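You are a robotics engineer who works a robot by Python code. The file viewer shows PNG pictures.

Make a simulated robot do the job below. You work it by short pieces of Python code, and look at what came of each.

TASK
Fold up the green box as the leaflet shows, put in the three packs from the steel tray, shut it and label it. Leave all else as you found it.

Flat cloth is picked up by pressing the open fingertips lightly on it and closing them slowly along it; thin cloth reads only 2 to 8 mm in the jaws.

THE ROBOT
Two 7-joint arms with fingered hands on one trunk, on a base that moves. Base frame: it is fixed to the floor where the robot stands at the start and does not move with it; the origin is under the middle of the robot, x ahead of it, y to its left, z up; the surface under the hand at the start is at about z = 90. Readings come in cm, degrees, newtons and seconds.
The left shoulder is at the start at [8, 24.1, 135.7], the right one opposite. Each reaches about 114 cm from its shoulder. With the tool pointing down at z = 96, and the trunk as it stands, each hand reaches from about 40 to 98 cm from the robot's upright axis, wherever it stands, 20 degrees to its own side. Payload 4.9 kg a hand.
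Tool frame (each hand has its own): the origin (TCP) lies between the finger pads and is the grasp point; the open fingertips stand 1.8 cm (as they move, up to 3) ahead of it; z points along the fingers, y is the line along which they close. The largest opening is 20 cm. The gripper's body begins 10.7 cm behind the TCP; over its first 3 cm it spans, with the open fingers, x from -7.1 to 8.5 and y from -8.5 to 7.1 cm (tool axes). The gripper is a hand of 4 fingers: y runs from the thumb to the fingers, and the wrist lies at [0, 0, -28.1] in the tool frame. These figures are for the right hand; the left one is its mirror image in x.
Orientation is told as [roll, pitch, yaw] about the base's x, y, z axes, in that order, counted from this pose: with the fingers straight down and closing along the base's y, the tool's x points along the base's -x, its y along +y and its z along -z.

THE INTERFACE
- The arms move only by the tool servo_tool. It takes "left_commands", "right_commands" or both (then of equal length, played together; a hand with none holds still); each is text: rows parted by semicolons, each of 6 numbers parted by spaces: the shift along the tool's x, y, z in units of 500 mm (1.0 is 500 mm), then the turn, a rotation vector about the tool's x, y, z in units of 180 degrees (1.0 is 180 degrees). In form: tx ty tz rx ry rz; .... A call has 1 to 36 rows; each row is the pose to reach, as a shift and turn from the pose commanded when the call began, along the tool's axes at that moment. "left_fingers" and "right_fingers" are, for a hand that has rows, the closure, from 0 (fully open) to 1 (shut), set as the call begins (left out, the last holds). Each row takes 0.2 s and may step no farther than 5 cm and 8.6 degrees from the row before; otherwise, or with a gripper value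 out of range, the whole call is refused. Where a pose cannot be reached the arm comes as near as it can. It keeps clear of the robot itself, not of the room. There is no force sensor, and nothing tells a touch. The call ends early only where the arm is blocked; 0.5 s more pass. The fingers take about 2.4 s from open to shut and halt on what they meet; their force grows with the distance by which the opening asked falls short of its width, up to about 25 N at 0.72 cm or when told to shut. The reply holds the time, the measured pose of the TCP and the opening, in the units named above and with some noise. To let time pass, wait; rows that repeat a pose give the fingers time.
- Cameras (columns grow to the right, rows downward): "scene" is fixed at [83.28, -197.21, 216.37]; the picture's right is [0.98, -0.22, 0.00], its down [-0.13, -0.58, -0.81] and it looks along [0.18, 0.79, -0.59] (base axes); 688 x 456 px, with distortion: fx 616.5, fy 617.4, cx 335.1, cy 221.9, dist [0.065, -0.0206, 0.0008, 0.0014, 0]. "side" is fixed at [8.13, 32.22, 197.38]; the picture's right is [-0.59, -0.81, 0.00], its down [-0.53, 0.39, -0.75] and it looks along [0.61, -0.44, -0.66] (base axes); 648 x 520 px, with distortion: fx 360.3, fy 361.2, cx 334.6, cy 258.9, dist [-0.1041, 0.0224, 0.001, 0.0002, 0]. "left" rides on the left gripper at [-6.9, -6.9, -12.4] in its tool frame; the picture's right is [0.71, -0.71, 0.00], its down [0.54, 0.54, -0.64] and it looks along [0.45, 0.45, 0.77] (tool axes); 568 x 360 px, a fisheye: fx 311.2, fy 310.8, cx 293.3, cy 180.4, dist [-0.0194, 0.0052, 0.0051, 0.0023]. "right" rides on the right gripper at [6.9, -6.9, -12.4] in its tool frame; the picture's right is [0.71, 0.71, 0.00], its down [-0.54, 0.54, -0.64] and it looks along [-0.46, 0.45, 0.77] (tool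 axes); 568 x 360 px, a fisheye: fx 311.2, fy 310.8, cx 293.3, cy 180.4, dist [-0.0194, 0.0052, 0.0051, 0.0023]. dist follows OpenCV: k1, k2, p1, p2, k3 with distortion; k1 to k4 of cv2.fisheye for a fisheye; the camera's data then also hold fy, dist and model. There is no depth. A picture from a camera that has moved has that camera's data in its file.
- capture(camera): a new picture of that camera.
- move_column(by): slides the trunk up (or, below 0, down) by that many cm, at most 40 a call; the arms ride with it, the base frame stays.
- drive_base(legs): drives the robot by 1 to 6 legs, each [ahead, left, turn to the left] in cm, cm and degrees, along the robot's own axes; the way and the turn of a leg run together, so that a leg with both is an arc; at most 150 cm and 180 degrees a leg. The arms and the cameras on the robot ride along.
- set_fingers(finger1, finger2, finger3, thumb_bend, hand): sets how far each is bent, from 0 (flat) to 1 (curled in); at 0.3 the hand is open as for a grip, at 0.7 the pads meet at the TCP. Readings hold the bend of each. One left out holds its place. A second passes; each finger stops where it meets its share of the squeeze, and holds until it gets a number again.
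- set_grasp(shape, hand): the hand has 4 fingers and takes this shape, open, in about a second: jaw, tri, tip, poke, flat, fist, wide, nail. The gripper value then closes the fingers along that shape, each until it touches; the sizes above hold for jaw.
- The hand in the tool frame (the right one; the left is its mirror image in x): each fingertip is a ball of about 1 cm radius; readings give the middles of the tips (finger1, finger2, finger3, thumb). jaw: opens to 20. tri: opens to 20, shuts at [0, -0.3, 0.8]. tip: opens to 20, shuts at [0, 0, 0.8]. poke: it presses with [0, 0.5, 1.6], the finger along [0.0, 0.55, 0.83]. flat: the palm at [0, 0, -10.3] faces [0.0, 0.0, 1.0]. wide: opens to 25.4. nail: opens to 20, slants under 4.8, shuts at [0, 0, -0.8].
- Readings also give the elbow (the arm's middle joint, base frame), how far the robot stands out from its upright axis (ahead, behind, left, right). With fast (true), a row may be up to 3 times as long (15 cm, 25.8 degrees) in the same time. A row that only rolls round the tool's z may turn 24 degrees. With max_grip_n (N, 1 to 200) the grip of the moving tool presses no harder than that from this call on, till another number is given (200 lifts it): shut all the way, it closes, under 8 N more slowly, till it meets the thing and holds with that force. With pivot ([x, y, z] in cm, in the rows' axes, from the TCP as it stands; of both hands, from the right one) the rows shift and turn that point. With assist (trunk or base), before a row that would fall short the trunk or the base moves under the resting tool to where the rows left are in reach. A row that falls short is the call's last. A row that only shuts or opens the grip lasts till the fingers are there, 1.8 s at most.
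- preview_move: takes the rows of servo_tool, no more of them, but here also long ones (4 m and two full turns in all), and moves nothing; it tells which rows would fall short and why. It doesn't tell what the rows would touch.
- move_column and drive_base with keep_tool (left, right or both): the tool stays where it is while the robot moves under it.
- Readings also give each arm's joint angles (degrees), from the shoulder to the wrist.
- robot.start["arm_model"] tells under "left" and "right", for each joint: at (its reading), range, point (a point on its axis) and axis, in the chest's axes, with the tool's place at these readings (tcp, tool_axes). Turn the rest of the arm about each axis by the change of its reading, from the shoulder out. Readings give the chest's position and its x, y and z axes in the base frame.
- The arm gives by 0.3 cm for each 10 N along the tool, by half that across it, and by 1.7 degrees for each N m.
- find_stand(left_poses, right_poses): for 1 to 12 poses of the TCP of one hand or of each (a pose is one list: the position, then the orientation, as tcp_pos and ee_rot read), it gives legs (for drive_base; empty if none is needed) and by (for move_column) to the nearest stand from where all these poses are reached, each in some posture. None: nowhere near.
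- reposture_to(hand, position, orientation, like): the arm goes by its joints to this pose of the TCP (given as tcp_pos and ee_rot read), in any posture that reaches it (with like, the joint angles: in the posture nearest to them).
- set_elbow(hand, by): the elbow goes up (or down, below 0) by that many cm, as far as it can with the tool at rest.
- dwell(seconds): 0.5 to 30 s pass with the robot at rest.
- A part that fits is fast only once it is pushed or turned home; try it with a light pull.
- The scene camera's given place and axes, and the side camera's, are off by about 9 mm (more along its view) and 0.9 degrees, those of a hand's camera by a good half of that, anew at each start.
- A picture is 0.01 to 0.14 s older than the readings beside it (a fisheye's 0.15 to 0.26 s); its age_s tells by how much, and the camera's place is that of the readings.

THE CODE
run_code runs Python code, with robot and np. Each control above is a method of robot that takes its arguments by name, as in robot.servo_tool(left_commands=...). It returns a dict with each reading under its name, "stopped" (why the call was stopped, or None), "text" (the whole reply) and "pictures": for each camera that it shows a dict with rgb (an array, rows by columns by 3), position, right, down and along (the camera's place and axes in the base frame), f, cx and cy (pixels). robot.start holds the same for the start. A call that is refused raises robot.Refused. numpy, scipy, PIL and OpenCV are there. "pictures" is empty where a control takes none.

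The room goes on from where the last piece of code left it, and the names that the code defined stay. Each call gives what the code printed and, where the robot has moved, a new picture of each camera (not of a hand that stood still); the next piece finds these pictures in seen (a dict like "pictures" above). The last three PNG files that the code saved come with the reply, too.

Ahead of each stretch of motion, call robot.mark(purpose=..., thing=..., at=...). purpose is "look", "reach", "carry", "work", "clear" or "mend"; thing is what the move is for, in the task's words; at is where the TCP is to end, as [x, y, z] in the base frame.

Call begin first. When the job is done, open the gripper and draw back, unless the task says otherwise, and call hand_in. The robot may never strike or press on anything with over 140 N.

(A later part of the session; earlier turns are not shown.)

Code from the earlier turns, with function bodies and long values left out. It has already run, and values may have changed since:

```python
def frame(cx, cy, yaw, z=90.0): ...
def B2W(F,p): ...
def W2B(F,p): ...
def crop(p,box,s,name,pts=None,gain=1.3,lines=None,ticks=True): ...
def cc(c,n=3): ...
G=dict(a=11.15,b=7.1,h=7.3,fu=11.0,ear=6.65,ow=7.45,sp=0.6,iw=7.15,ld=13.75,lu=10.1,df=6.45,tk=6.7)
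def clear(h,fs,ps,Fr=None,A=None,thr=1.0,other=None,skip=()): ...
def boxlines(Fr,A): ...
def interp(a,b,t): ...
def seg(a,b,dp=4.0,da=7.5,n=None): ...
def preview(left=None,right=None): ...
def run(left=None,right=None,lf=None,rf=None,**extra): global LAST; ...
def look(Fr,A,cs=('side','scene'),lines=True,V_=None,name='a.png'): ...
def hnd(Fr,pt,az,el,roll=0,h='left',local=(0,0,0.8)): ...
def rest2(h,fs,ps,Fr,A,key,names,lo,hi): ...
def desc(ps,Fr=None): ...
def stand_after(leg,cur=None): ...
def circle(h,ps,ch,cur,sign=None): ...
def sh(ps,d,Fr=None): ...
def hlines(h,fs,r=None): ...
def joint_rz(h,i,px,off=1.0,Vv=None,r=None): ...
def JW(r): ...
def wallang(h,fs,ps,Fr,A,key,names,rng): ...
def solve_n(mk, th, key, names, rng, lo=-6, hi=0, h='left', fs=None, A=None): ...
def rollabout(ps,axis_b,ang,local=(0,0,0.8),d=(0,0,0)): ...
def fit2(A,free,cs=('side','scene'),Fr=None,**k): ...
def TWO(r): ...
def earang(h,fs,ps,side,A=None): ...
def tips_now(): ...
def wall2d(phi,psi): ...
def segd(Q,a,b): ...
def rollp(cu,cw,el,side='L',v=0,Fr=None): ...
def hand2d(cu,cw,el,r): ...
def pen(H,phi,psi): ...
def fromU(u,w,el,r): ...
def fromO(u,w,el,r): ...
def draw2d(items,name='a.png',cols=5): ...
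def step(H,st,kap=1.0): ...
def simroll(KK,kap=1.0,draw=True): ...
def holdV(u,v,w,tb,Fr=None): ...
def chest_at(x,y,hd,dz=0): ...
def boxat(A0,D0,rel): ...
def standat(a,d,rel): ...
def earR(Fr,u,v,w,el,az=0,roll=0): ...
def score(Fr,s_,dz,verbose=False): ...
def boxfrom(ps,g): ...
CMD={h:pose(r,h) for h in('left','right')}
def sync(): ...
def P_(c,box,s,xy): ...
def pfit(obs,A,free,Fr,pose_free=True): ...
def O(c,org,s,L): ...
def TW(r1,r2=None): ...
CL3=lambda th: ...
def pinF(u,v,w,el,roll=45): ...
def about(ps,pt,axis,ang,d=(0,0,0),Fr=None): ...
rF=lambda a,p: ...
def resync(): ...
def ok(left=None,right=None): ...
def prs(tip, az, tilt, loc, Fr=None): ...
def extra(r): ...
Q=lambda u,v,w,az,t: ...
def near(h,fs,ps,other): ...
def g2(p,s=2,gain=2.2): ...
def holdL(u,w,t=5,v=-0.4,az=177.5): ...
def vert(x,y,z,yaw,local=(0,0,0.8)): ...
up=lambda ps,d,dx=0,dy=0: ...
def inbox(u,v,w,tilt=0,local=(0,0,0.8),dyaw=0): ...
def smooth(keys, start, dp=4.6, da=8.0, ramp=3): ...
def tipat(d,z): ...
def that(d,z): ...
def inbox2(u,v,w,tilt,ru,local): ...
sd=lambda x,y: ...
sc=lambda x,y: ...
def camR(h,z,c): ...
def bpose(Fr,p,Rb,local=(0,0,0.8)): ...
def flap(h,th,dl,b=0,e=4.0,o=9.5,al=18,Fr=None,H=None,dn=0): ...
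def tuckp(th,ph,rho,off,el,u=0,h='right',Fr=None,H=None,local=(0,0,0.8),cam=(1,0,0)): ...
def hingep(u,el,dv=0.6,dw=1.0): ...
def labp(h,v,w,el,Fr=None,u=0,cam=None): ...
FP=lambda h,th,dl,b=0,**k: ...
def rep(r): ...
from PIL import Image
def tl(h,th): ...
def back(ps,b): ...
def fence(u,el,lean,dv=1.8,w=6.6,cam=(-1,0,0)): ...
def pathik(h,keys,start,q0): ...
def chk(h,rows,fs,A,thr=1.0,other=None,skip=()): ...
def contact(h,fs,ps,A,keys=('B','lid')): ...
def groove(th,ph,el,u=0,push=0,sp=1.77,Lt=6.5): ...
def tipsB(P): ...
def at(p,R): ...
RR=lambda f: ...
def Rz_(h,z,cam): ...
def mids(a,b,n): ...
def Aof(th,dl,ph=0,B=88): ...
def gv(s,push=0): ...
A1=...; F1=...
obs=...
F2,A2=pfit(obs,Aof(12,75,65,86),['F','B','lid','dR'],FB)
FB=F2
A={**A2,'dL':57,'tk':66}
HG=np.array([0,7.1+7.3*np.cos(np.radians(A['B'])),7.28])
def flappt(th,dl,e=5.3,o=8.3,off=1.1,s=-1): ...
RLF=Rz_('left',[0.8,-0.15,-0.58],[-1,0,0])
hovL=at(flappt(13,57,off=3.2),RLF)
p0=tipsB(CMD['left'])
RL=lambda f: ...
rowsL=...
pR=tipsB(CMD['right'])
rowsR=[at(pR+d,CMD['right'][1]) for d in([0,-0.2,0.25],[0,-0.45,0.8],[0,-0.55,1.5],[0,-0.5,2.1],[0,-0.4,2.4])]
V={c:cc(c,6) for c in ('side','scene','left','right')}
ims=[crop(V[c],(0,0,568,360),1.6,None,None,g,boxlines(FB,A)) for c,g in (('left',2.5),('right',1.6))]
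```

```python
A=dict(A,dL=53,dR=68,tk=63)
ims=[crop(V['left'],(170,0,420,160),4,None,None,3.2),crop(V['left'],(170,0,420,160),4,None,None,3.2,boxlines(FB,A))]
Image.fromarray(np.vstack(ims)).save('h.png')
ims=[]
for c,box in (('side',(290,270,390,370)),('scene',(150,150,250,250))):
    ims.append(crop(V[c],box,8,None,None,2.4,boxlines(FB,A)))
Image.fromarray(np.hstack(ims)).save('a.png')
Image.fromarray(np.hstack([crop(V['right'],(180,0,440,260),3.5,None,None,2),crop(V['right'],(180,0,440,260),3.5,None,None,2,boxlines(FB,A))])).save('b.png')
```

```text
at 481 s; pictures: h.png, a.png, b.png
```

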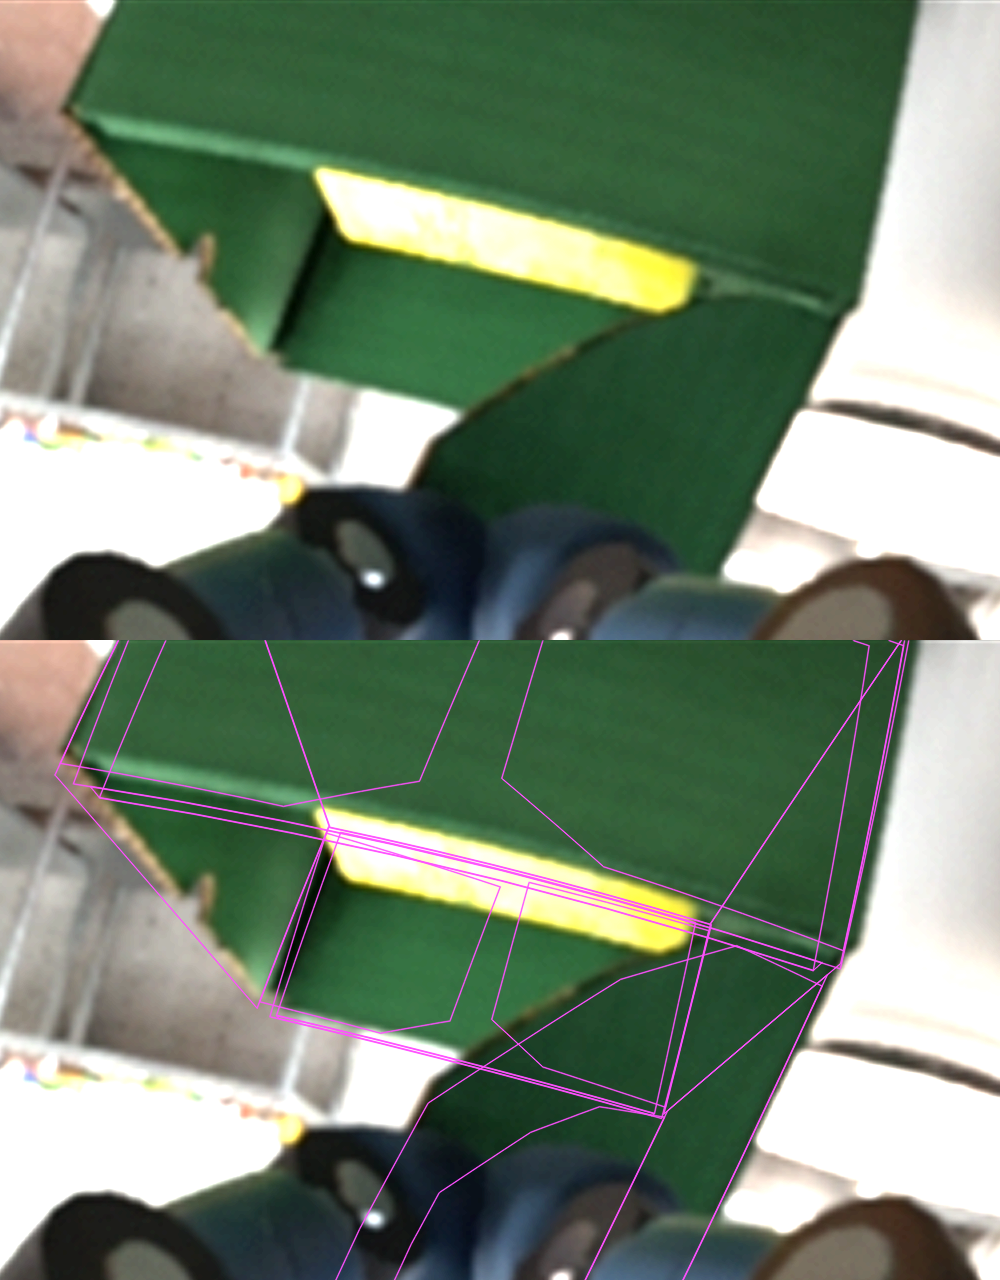

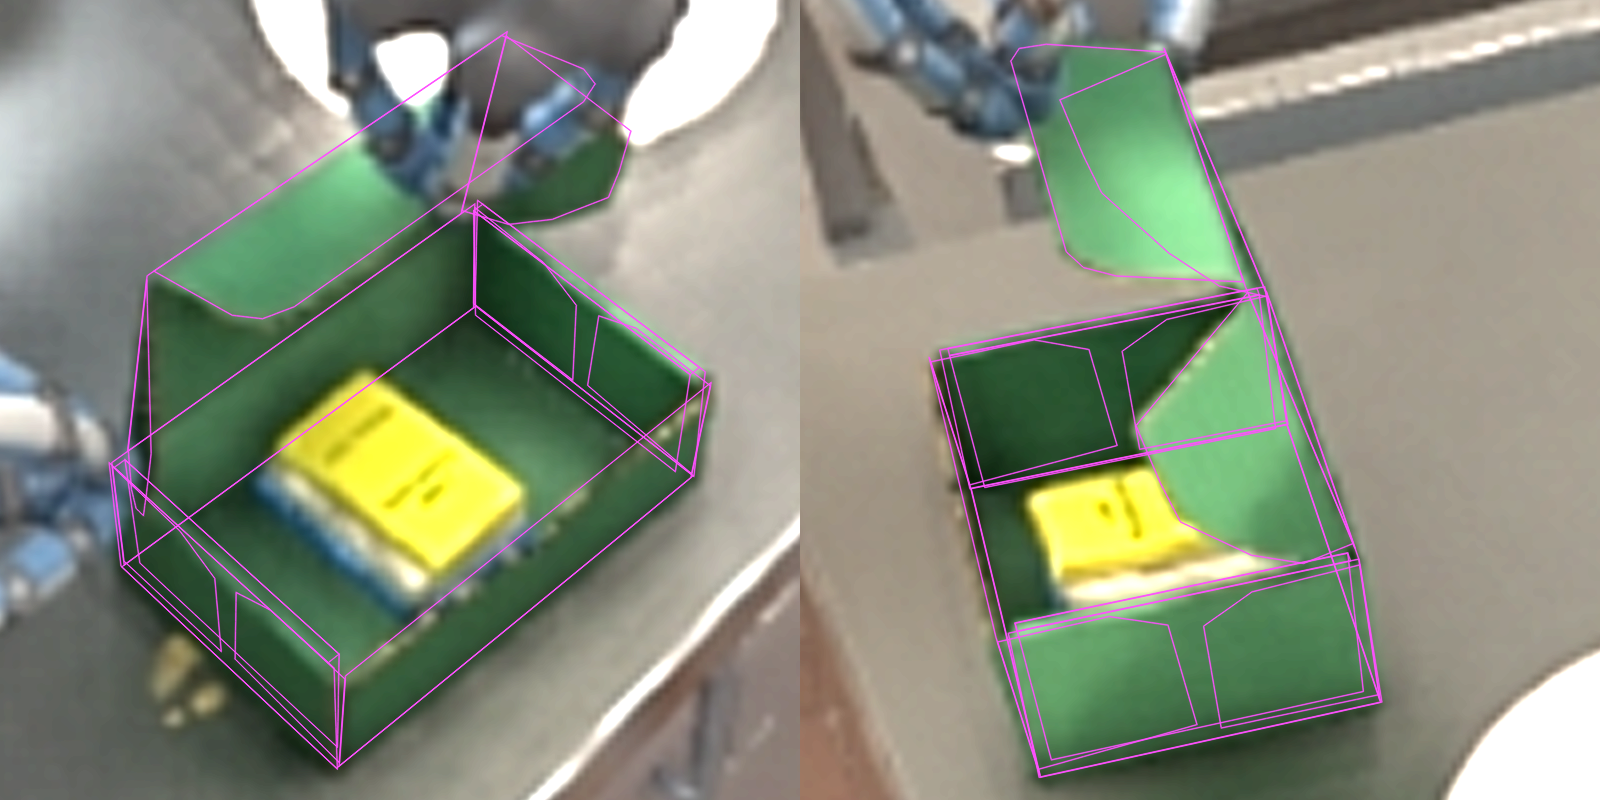

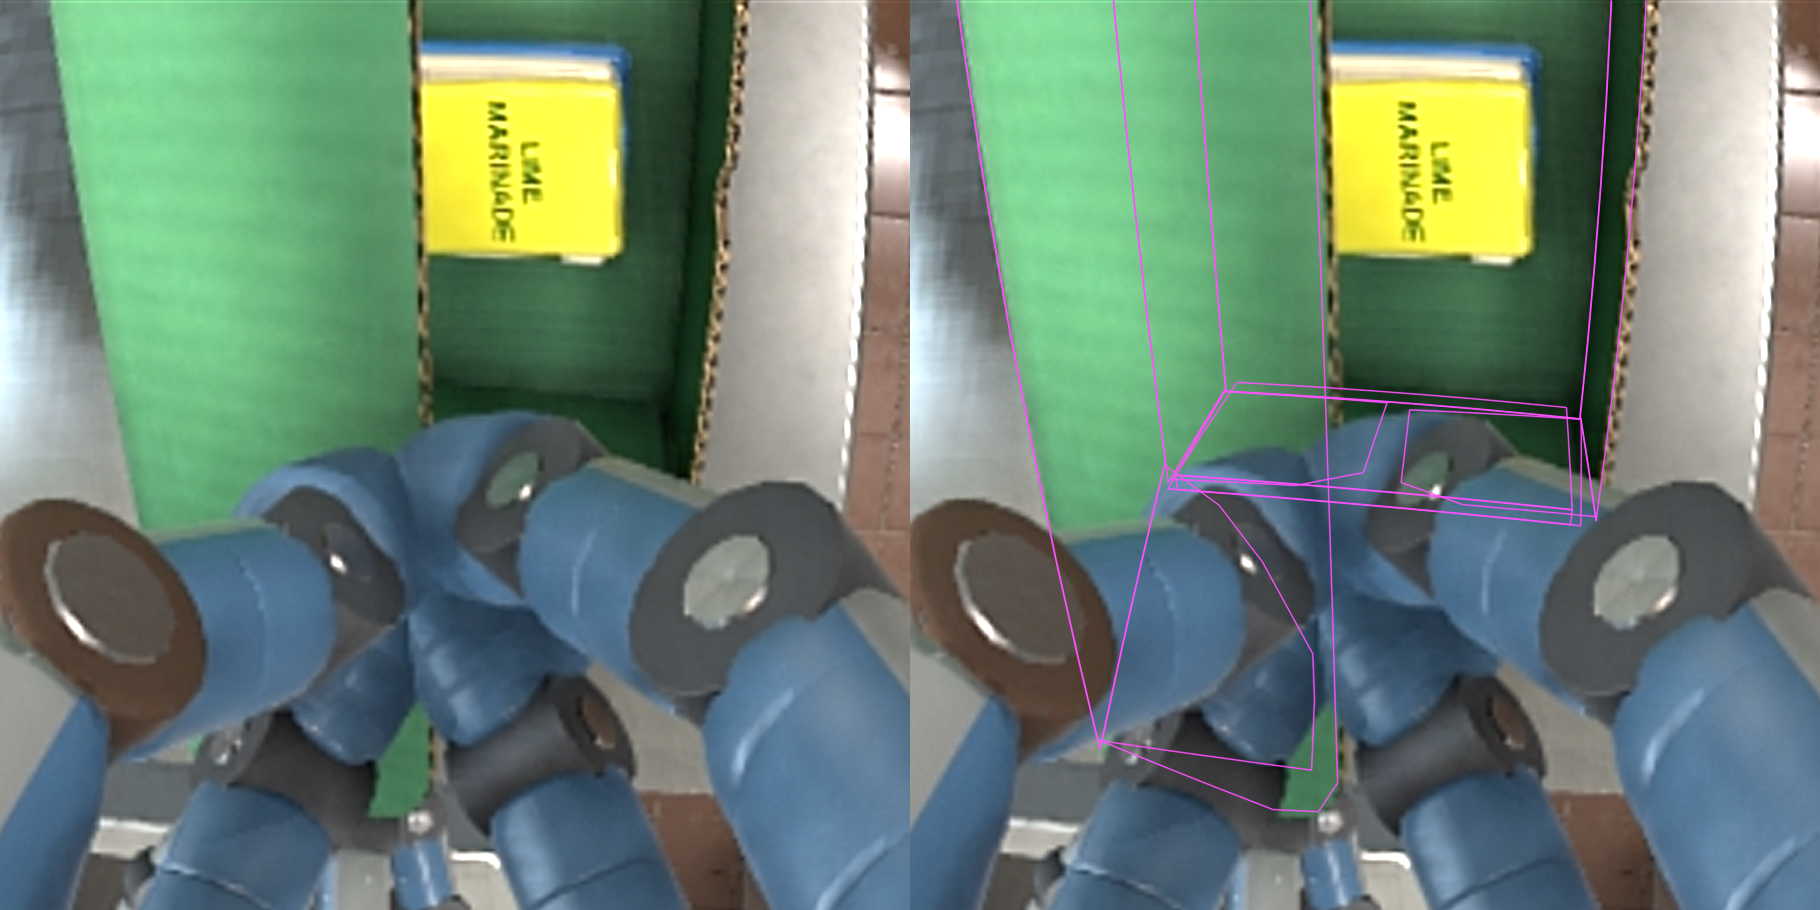

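```python
G['tk']=6.7
RRF=Rz_('right',[-0.79,-0.05,-0.6],[1,0,0])
TIPS=np.array([[.95,0,.87],[0,.95,.87],[-.95,0,.87],[0,-.95,.87]])
def pin(h,th,dl,gap=0,e=4.3,o=9.9):
    s=1 if h=='right' else -1; R=RRF if h=='right' else RLF
    p=flappt(th,dl,e,o,0,s); no=flappt(th,dl,e,o,1,s)-p
    T=(TIPS@R.T)@FB['R']            # tips from TCP, box axes
    upp=T[np.argsort(T[:,2])[2:]]
    c=p-upp.mean(0); c=c+no*(1.1+gap-((c+T-p)@no).min())
    return (B2W(FB,c),R)
A=dict(A,lid=12+90-A['B'])
hovR=pin('right',12,68,1.6); hovL=pin('left',12,53,1.6)
RR=lambda f: interp(CMD['right'],hovR,f)[1]
kR=[at([7,-1.5,26.2],RR(0.35)),at([14.5,0.5,22.5],RR(0.8)),hovR]
rowsR=smooth(kR,CMD['right'],dp=4)
rowsL=seg(CMD['left'],hovL,n=len(rowsR))
print(len(rowsR),tipsB(hovR),tipsB(hovL),tipsB(CMD['left']))
print(chk('right',rowsR,[JW(1)]*4,A,1.3),chk('left',rowsL,[JW(1)]*4,A,1.3))
for th in(12,30,45,50,54,57):
    print(th,[clear(h,[JW(1)]*4,pin(h,th,92),FB,{**A,'lid':th+90-A['B'],'dL':92,'dR':92},thr=1.2) for h in('left','right')])
later={h:[pin(h,12,93)]+[pin(h,t,92) for t in(25,40,54)] for h in('left','right')}
print(preview(left=[hovL]*3+later['left'],right=kR+later['right']))
```

```text
10 [14.9   2.25 15.87] [-15.59   3.43  16.15] [-15.67   2.67  14.76]
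[] [(0, {'dL': (1.12, 'f1d')}), (1, {'dL': (1.18, 'f1d')}), (2, {'dL': (1.23, 'f1d')}), (3, {'dL': (1.29, 'f1d')})]
12 [{'lid': (1.14, 'f2m'), 'dL': (0.03, 'f2d')}, {'dR': (0.03, 'f2d')}]
30 [{'lid': (1.01, 'f2m'), 'dL': (0.03, 'f2d')}, {'lid': (1.04, 'f2m'), 'dR': (0.03, 'f2d')}]
45 [{'lid': (1.04, 'f2m'), 'dL': (0.03, 'f2d')}, {'lid': (0.99, 'f2m'), 'dR': (0.03, 'f2d')}]
50 [{'eFL': (1.13, 'f3d'), 'lid': (1.07, 'f2m'), 'dL': (0.03, 'f2d'), 'oL': (0.75, 'f3d'), 'sL': (0.75, 'f3d'), 'iL': (1.07, 'f3d')}, {'lid': (1.0, 'f2m'), 'dR': (0.03, 'f2d'), 'oR': (0.84, 'f3d'), 'sR': (0.84, 'f3d'), 'iR': (1.15, 'f3d')}]
54 [{'eFL': (0.48, 'f3d'), 'lid': (1.1, 'f2m'), 'dL': (0.03, 'f2d'), 'oL': (0.13, 'f3d'), 'sL': (0.13, 'f3d'), 'iL': (0.58, 'f3d')}, {'eFR': (0.6, 'f3d'), 'lid': (1.02, 'f2m'), 'dR': (0.03, 'f2d'), 'oR': (0.21, 'f3d'), 'sR': (0.21, 'f3d'), 'iR': (0.64, 'f3d')}]
57 [{'eFL': (0.08, 'f3d'), 'lid': (1.12, 'f2m'), 'dL': (0.03, 'f2d'), 'oL': (-0.22, 'f3d'), 'sL': (-0.22, 'f3d'), 'iL': (0.34, 'f3d')}, {'eFR': (0.17, 'f3d'), 'lid': (1.03, 'f2m'), 'dR': (0.03, 'f2d'), 'oR': (-0.17, 'f3d'), 'sR': (-0.17, 'f3d'), 'iR': (0.38, 'f3d')}]
every row is in reach
left fingertips at the last pose, as now bent (base frame): [[66.0, -4.5, 99.0], [66.4, -5.2, 100.0], [67.7, -5.1, 99.7], [67.2, -4.3, 98.9]]
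right fingertips at the last pose, as now bent (base frame): [[68.9, -28.1, 98.8], [68.9, -27.2, 99.9], [69.9, -26.9, 100.1], [70.0, -27.8, 99.1]]
at 481 s; pictures: scene, side
```

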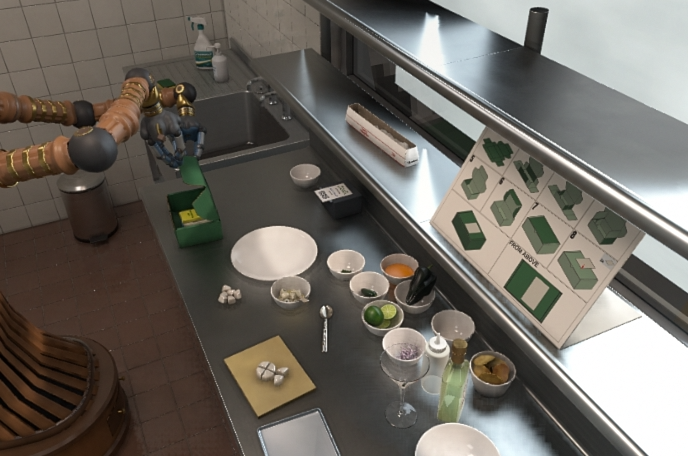

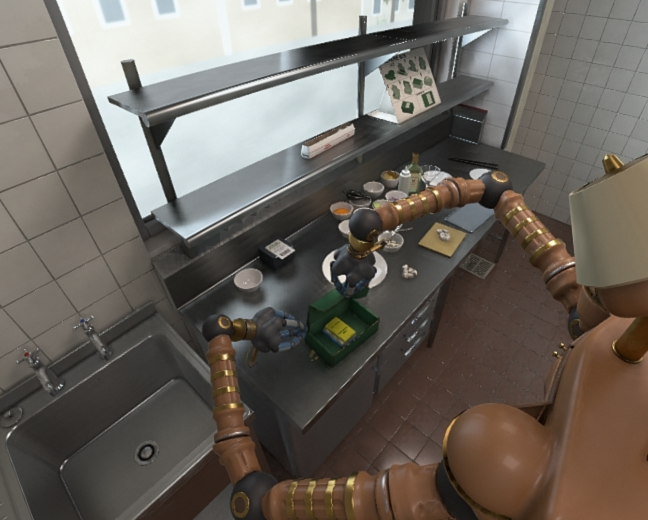

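```python
ds=[(59,68,0.5),(66,69,0),(73,74,0),(80,80,0),(86,86,0),(91,91,0),(93.5,93.5,0)]
rowsR=smooth(kR,CMD['right'],dp=4)
rowsL=[CMD['left']]*(len(rowsR)-5)+seg(CMD['left'],pin('left',12,53,1.0),n=4)+[pin('left',12,53,0.1)]
rowsR+=[pin('right',11.5,b,g) for a,b,g in ds]; rowsL+=[pin('left',11.5,a) for a,b,g in ds]
robot.mark(purpose='mend',thing='dust flaps of the green box lid',at=rowsR[-1][0].tolist())
if ok(left=rowsL,right=rowsR):
    r=run(left=rowsL,right=rowsR); rep(r); print(extra(r))
V={c:cc(c,5) for c in ('side','scene','left','right')}
A=dict(A,dL=93,dR=93)
ims=[]
for c,box in (('side',(290,270,390,370)),('scene',(150,150,250,250))):
    ims.append(crop(V[c],box,8,None,None,2.4,boxlines(FB,A)))
Image.fromarray(np.hstack(ims)).save('a.png')
ims=[crop(V[c],(150,0,430,200),3,None,None,3) for c in ('left','right')]
ims2=[crop(V[c],(150,0,430,200),3,None,None,3,boxlines(FB,A)) for c in ('left','right')]
Image.fromarray(np.vstack([np.hstack(ims),np.hstack(ims2)])).save('h.png')
```

```text
left err [0.05 0.07 0.13] 0.2 pos [ 71.2   -3.62 106.53] j [50.4, 58.2, -68.9, 90.6, 106.2, -84.1, -90.4]
right err [ 0.05 -0.17  0.13] 0.2 pos [ 73.96 -27.84 106.53] j [50.8, 66.8, -78.3, 89.6, 113.2, -75.3, -103.5]
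left [[-0.95, -0.03, 0.88], [0.07, 0.88, 0.9], [1.02, 0.06, 0.89], [0.01, -0.83, 0.76]] 0.0 [[-11.8, 0.1, 15.3], [-11.0, 0.4, 16.4], [-11.0, 1.6, 16.1], [-11.9, 1.3, 15.2]]
right [[0.98, -0.1, 0.88], [0.08, 0.93, 0.91], [-1.0, 0.26, 0.94], [0.05, -0.61, 0.76]] 0.02 [[12.0, 0.2, 15.1], [11.2, 0.2, 16.2], [11.0, 1.5, 16.3], [11.9, 1.3, 15.4]]
[]
at 484 s; pictures: scene, right, left, side, a.png, h.png
```

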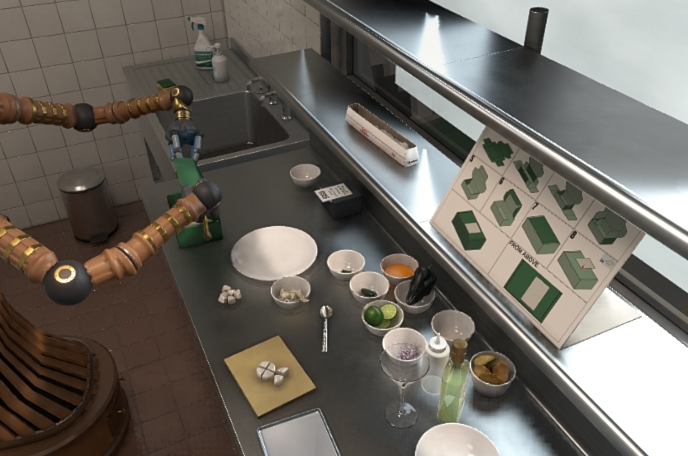

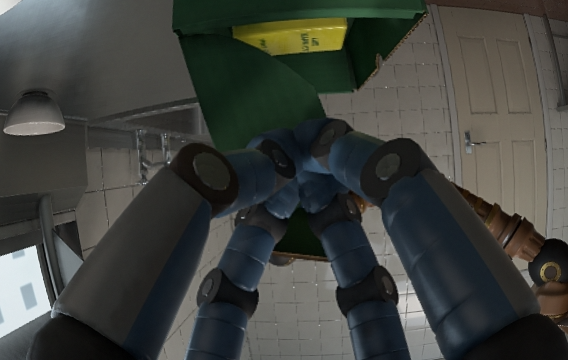

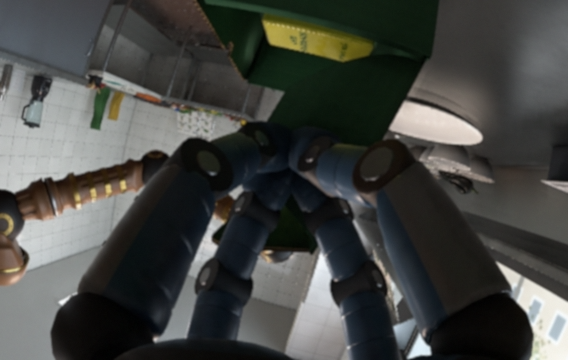

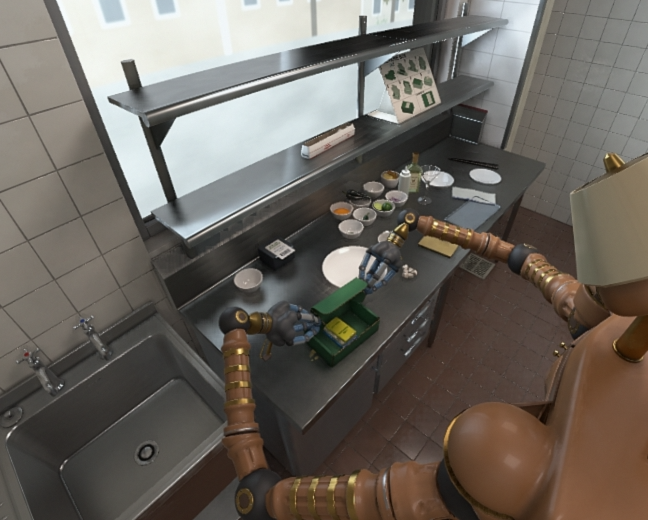

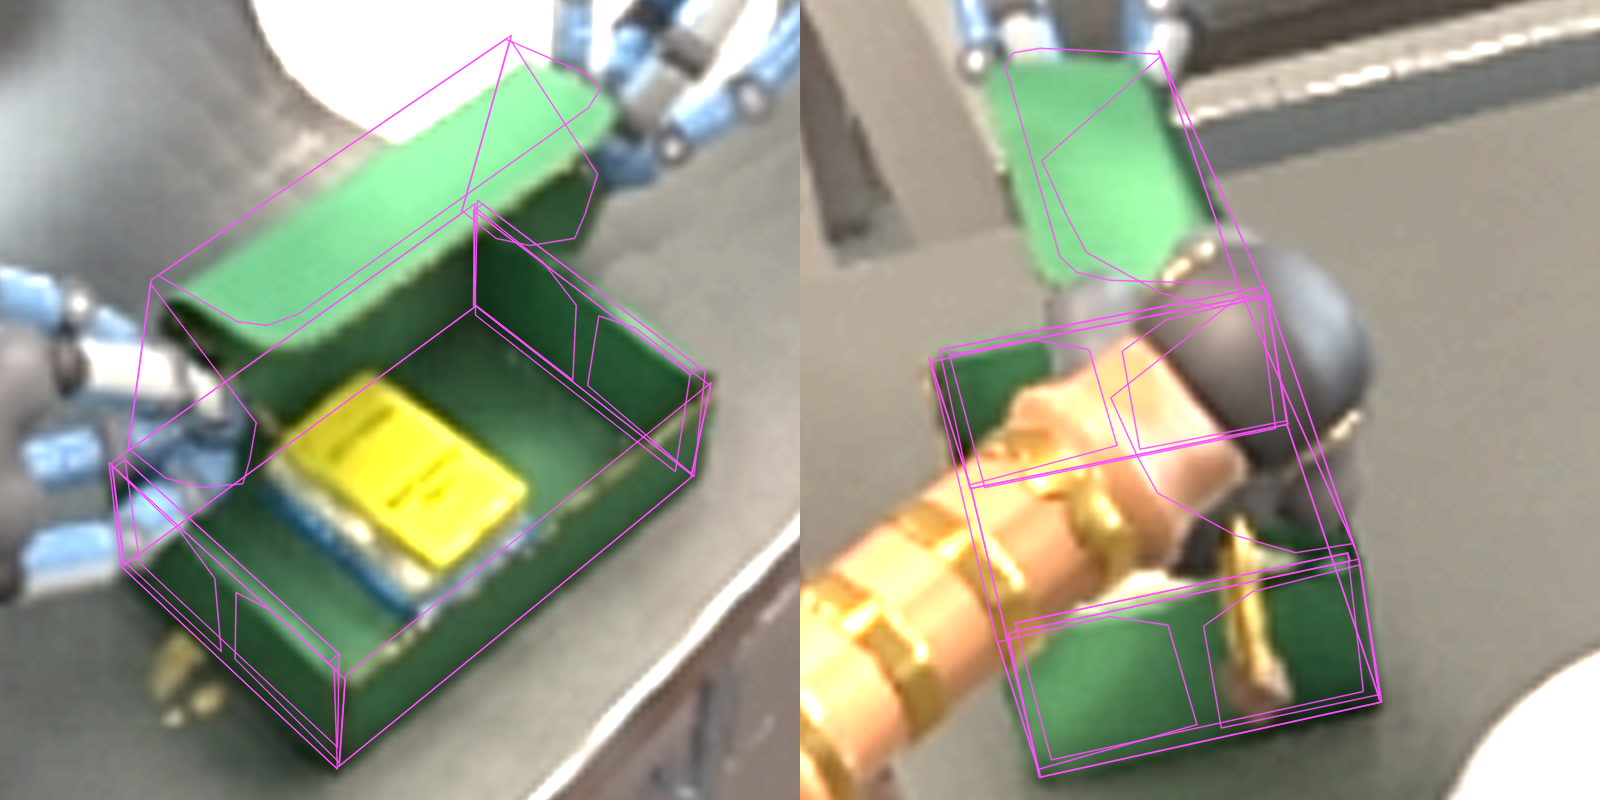

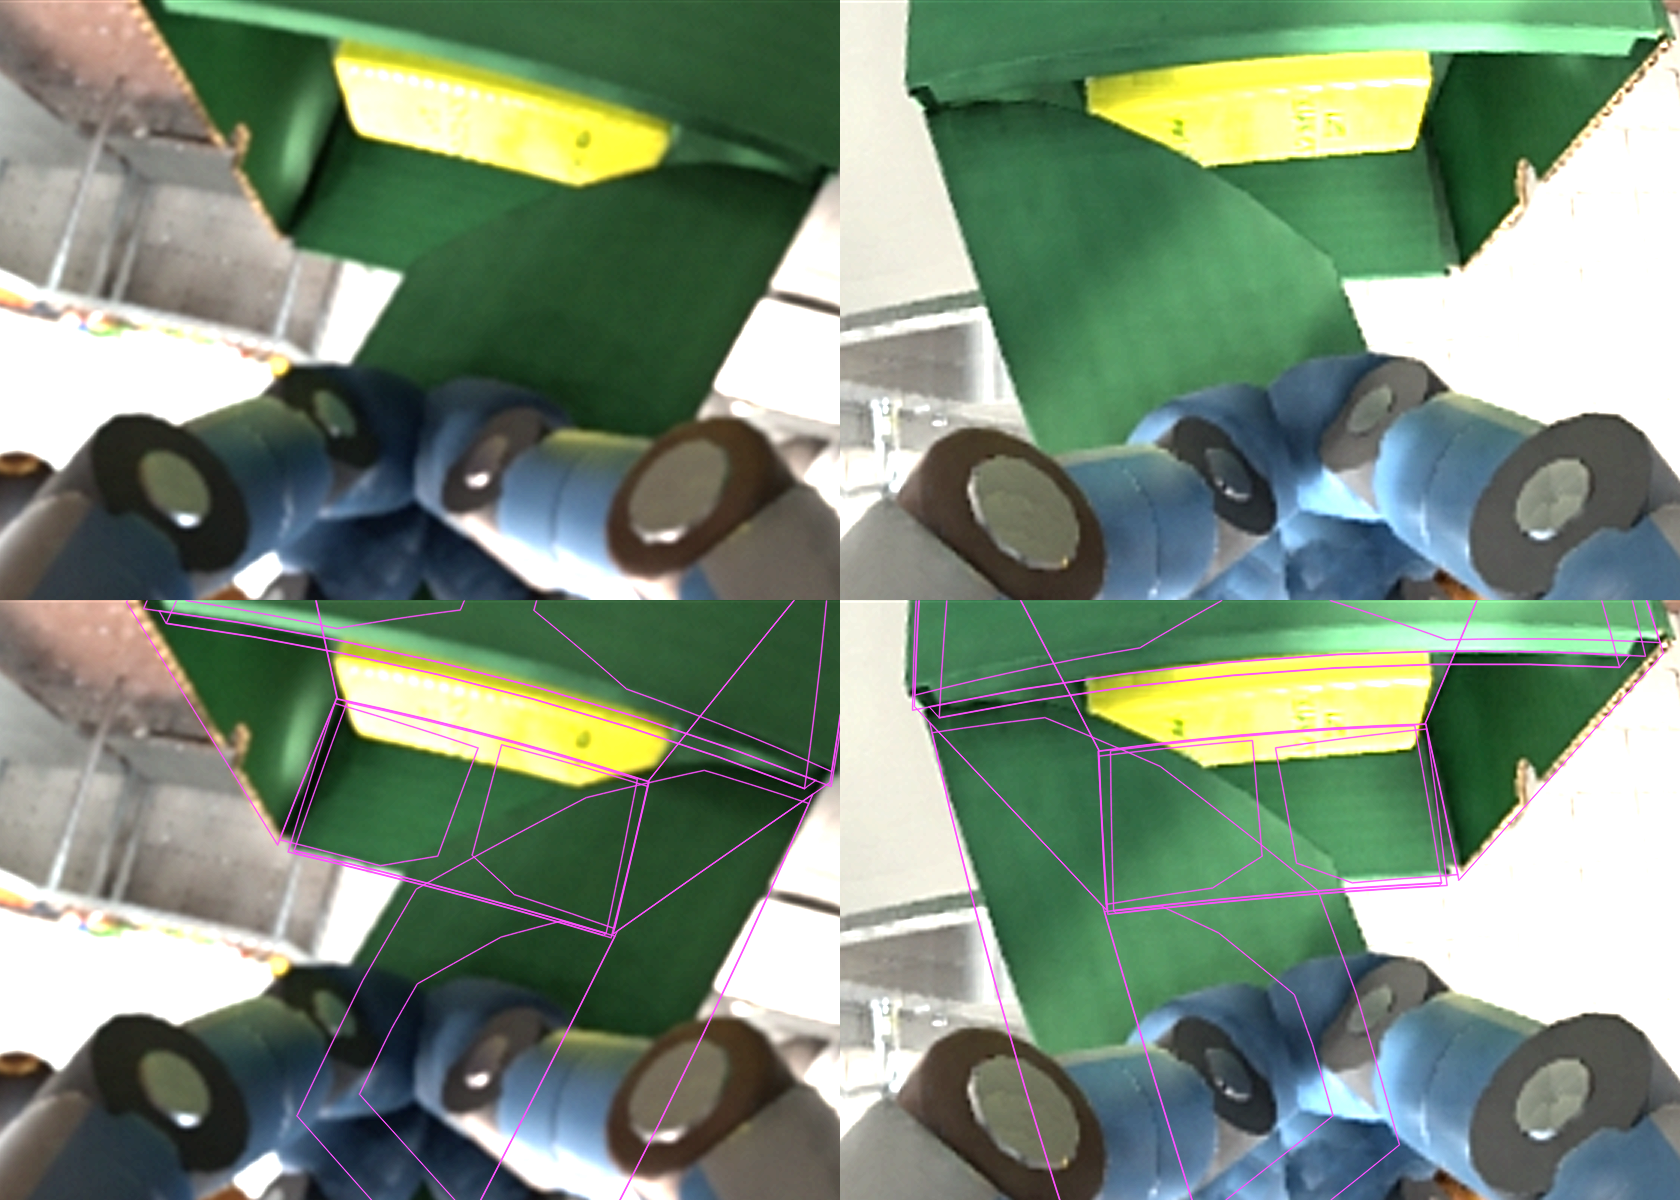

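```python
ths=[13.5,17,22,28,34,40,45,49,51.5,52.5]
Ls={h:[pin(h,t,93.5) for t in ths] for h in('left','right')}
robot.mark(purpose='mend',thing='lid of the green box',at=Ls['right'][-1][0].tolist())
if ok(left=Ls['left'],right=Ls['right']):
    r=run(left=Ls['left'],right=Ls['right']); rep(r); print(extra(r))
V={c:cc(c,5) for c in ('side','scene','left','right')}
A=dict(A,lid=57+90-A['B'])
ims=[]
for c,box in (('side',(290,280,390,380)),('scene',(150,160,250,260))):
    ims.append(crop(V[c],box,8,None,None,2.4,boxlines(FB,A)))
Image.fromarray(np.hstack(ims)).save('a.png')
ims=[crop(V[c],(0,0,568,360),1.6,None,None,g,boxlines(FB,A)) for c,g in (('left',2.5),('right',2.5))]
Image.fromarray(np.hstack(ims)).save('h.png')
```

```text
left err [0.16 0.06 0.12] 0.3 pos [ 67.08  -4.13 100.25] j [56.3, 52.4, -74.8, 95.8, 102.3, -82.2, -92.2]
right err [ 0.07 -0.08  0.22] 0.2 pos [ 69.74 -28.22 100.36] j [56.3, 61.8, -83.9, 94.9, 109.3, -72.5, -105.0]
left [[-0.95, -0.03, 0.88], [0.07, 0.88, 0.9], [1.02, 0.06, 0.89], [0.01, -0.83, 0.76]] 0.0 [[-11.8, -4.1, 9.1], [-11.0, -3.7, 10.1], [-10.9, -2.5, 9.9], [-11.8, -2.8, 8.9]]
right [[0.98, -0.1, 0.88], [0.08, 0.93, 0.91], [-0.82, 0.5, 0.94], [0.05, -0.61, 0.76]] 0.02 [[11.9, -4.0, 9.0], [11.1, -4.0, 10.0], [10.8, -3.0, 10.2], [11.8, -3.0, 9.2]]
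[]
at 487 s; pictures: scene, right, left, side, a.png, h.png
```

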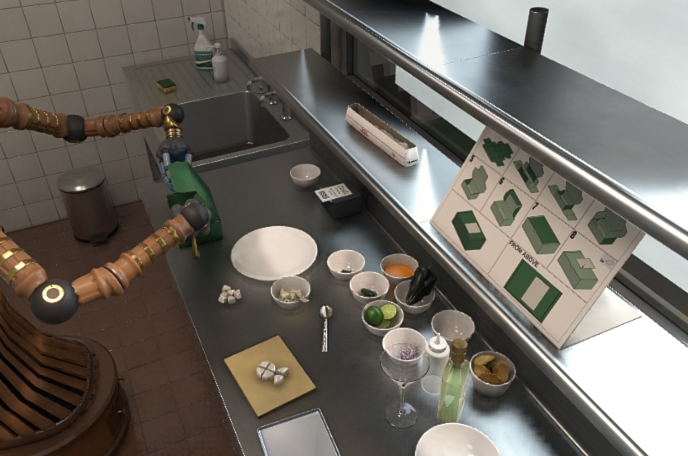

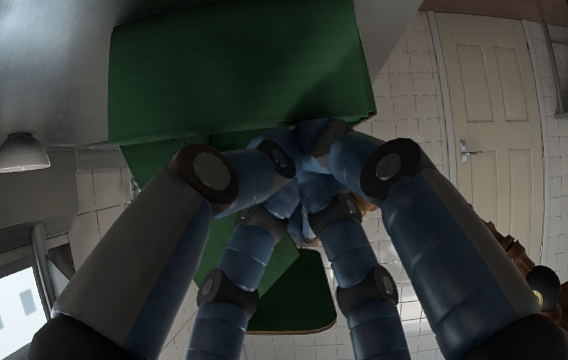

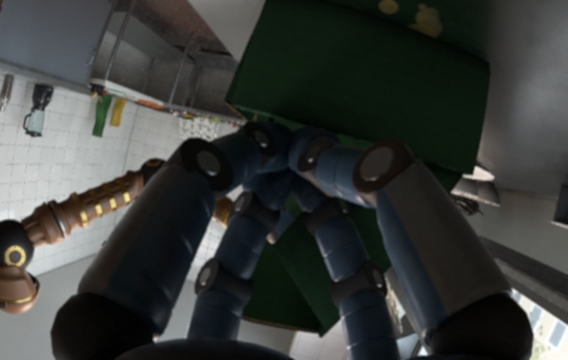

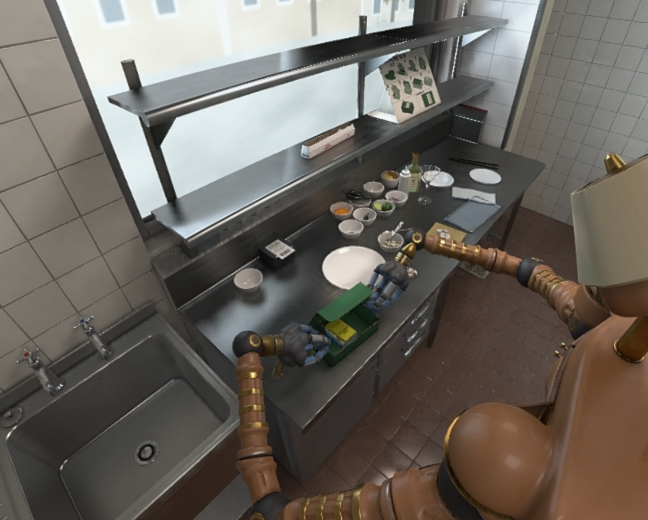

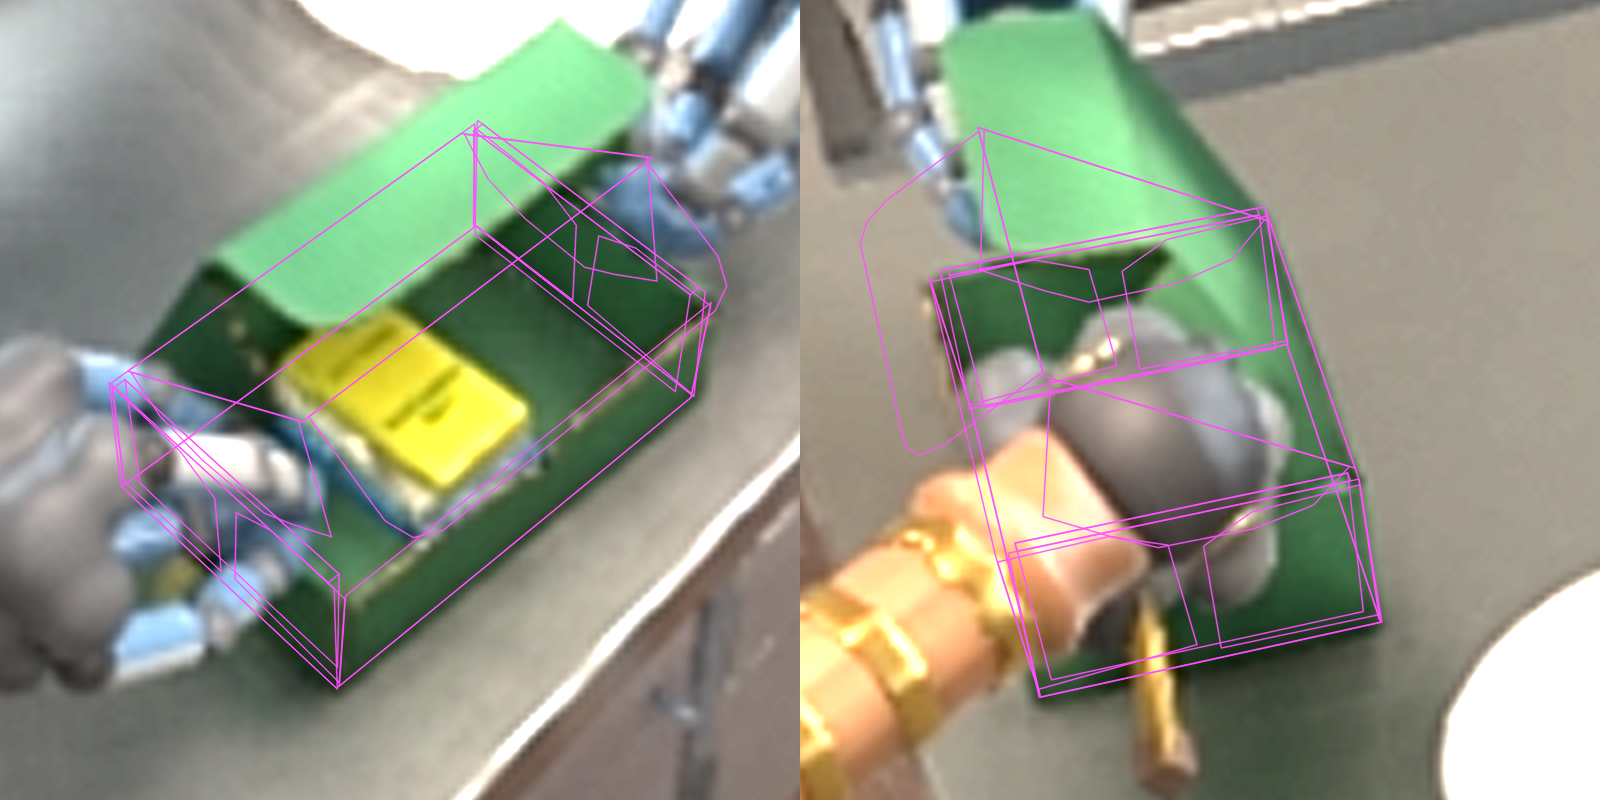

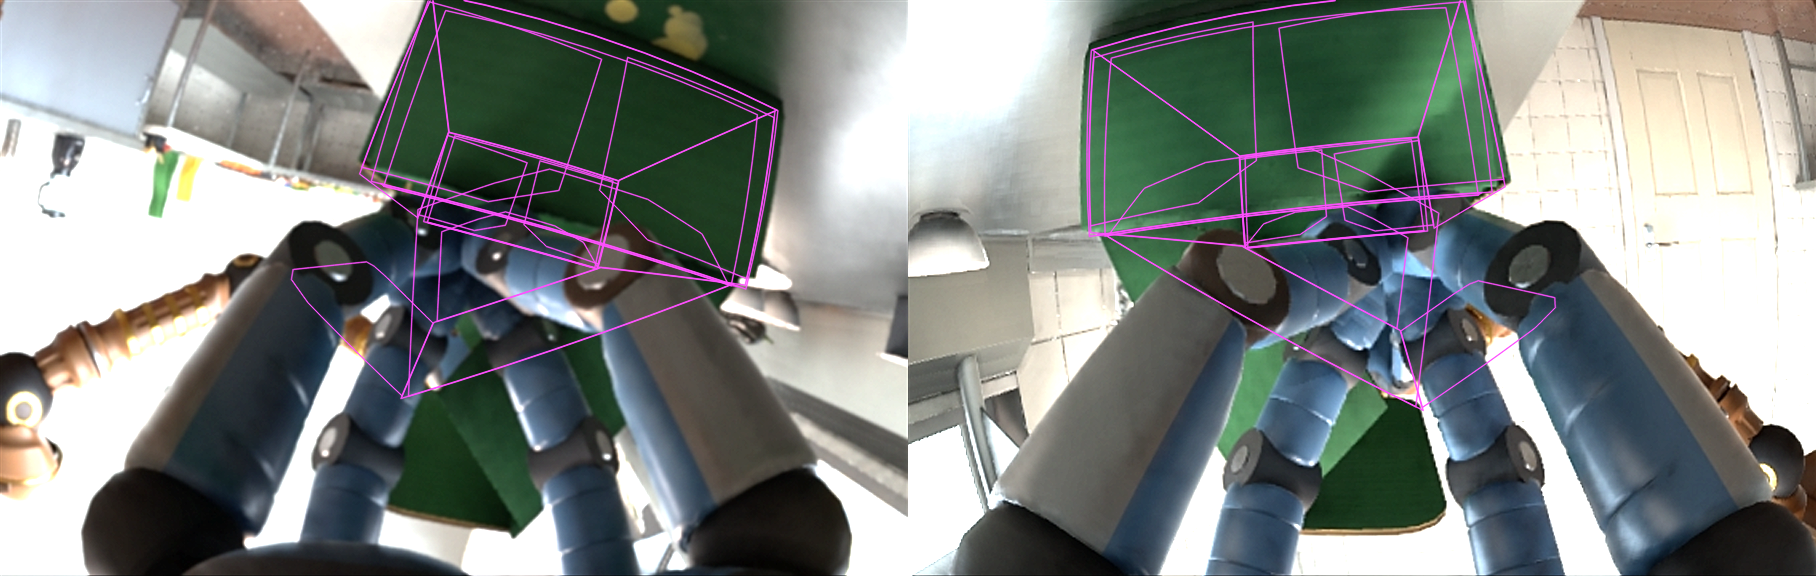

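```python
obs=O('side',(290,280),8,[((345,690),('F',0)),((348,603),('F',3)),((716,305),('F',2)),((703,398),('F',1)),((208,262),('lid',3)),((562,18),('lid',2))])+O('scene',(150,160),8,[((580,628),('base',2)),((122,290),('F',3)),((295,10),('lid',3)),((372,250),('lid',2))])
obs+=O('left',(0,0),1.6,[((782,100),('base',3)),((752,277),('B',3)),((358,163),('F',3)),((516,536),('lid',3))])+O('right',(0,0),1.6,[((180,44),('base',2)),((174,226),('B',2)),((603,178),('F',2))])
F2,A2=pfit(obs,Aof(27,82,63,88),['F','B','lid'],FB)
print(W2B(FB,F2['o']),F2['yaw'],'theta',A2['B']+A2['lid']-90)
ims=[]
for c,box in (('side',(290,270,390,370)),('scene',(150,150,250,250))):
    ims.append(crop(V[c],box,8,None,None,2.4,boxlines(F2,A2)))
Image.fromarray(np.hstack(ims)).save('a.png')
ims=[crop(V[c],(0,0,568,360),1.6,None,None,g,boxlines(F2,A2)) for c,g in (('left',2.5),('right',2.5))]
Image.fromarray(np.hstack(ims)).save('h.png')
```

```text
[ 71.47 -15.91   6.55] {'F': np.float64(84.8), 'B': np.float64(84.7), 'lid': np.float64(32.4)}
[[-0.08, -0.15], [0.14, -0.21], [0.04, -0.04], [-0.39, -0.01], [-0.18, -0.06], [-0.03, -0.37], [-0.14, -0.17], [0.04, -0.48], [-0.08, -0.05], [-0.12, 0.02], [-0.44, 0.38], [-0.0, 0.39], [-0.18, 0.32], [-0.18, -0.11], [0.25, 0.14], [-0.1, 0.26], [0.07, 0.24]]
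[ 0.11 -0.16  0.  ] 6.546087200919625 theta 27.117781929472983
at 487 s; pictures: a.png, h.png
```

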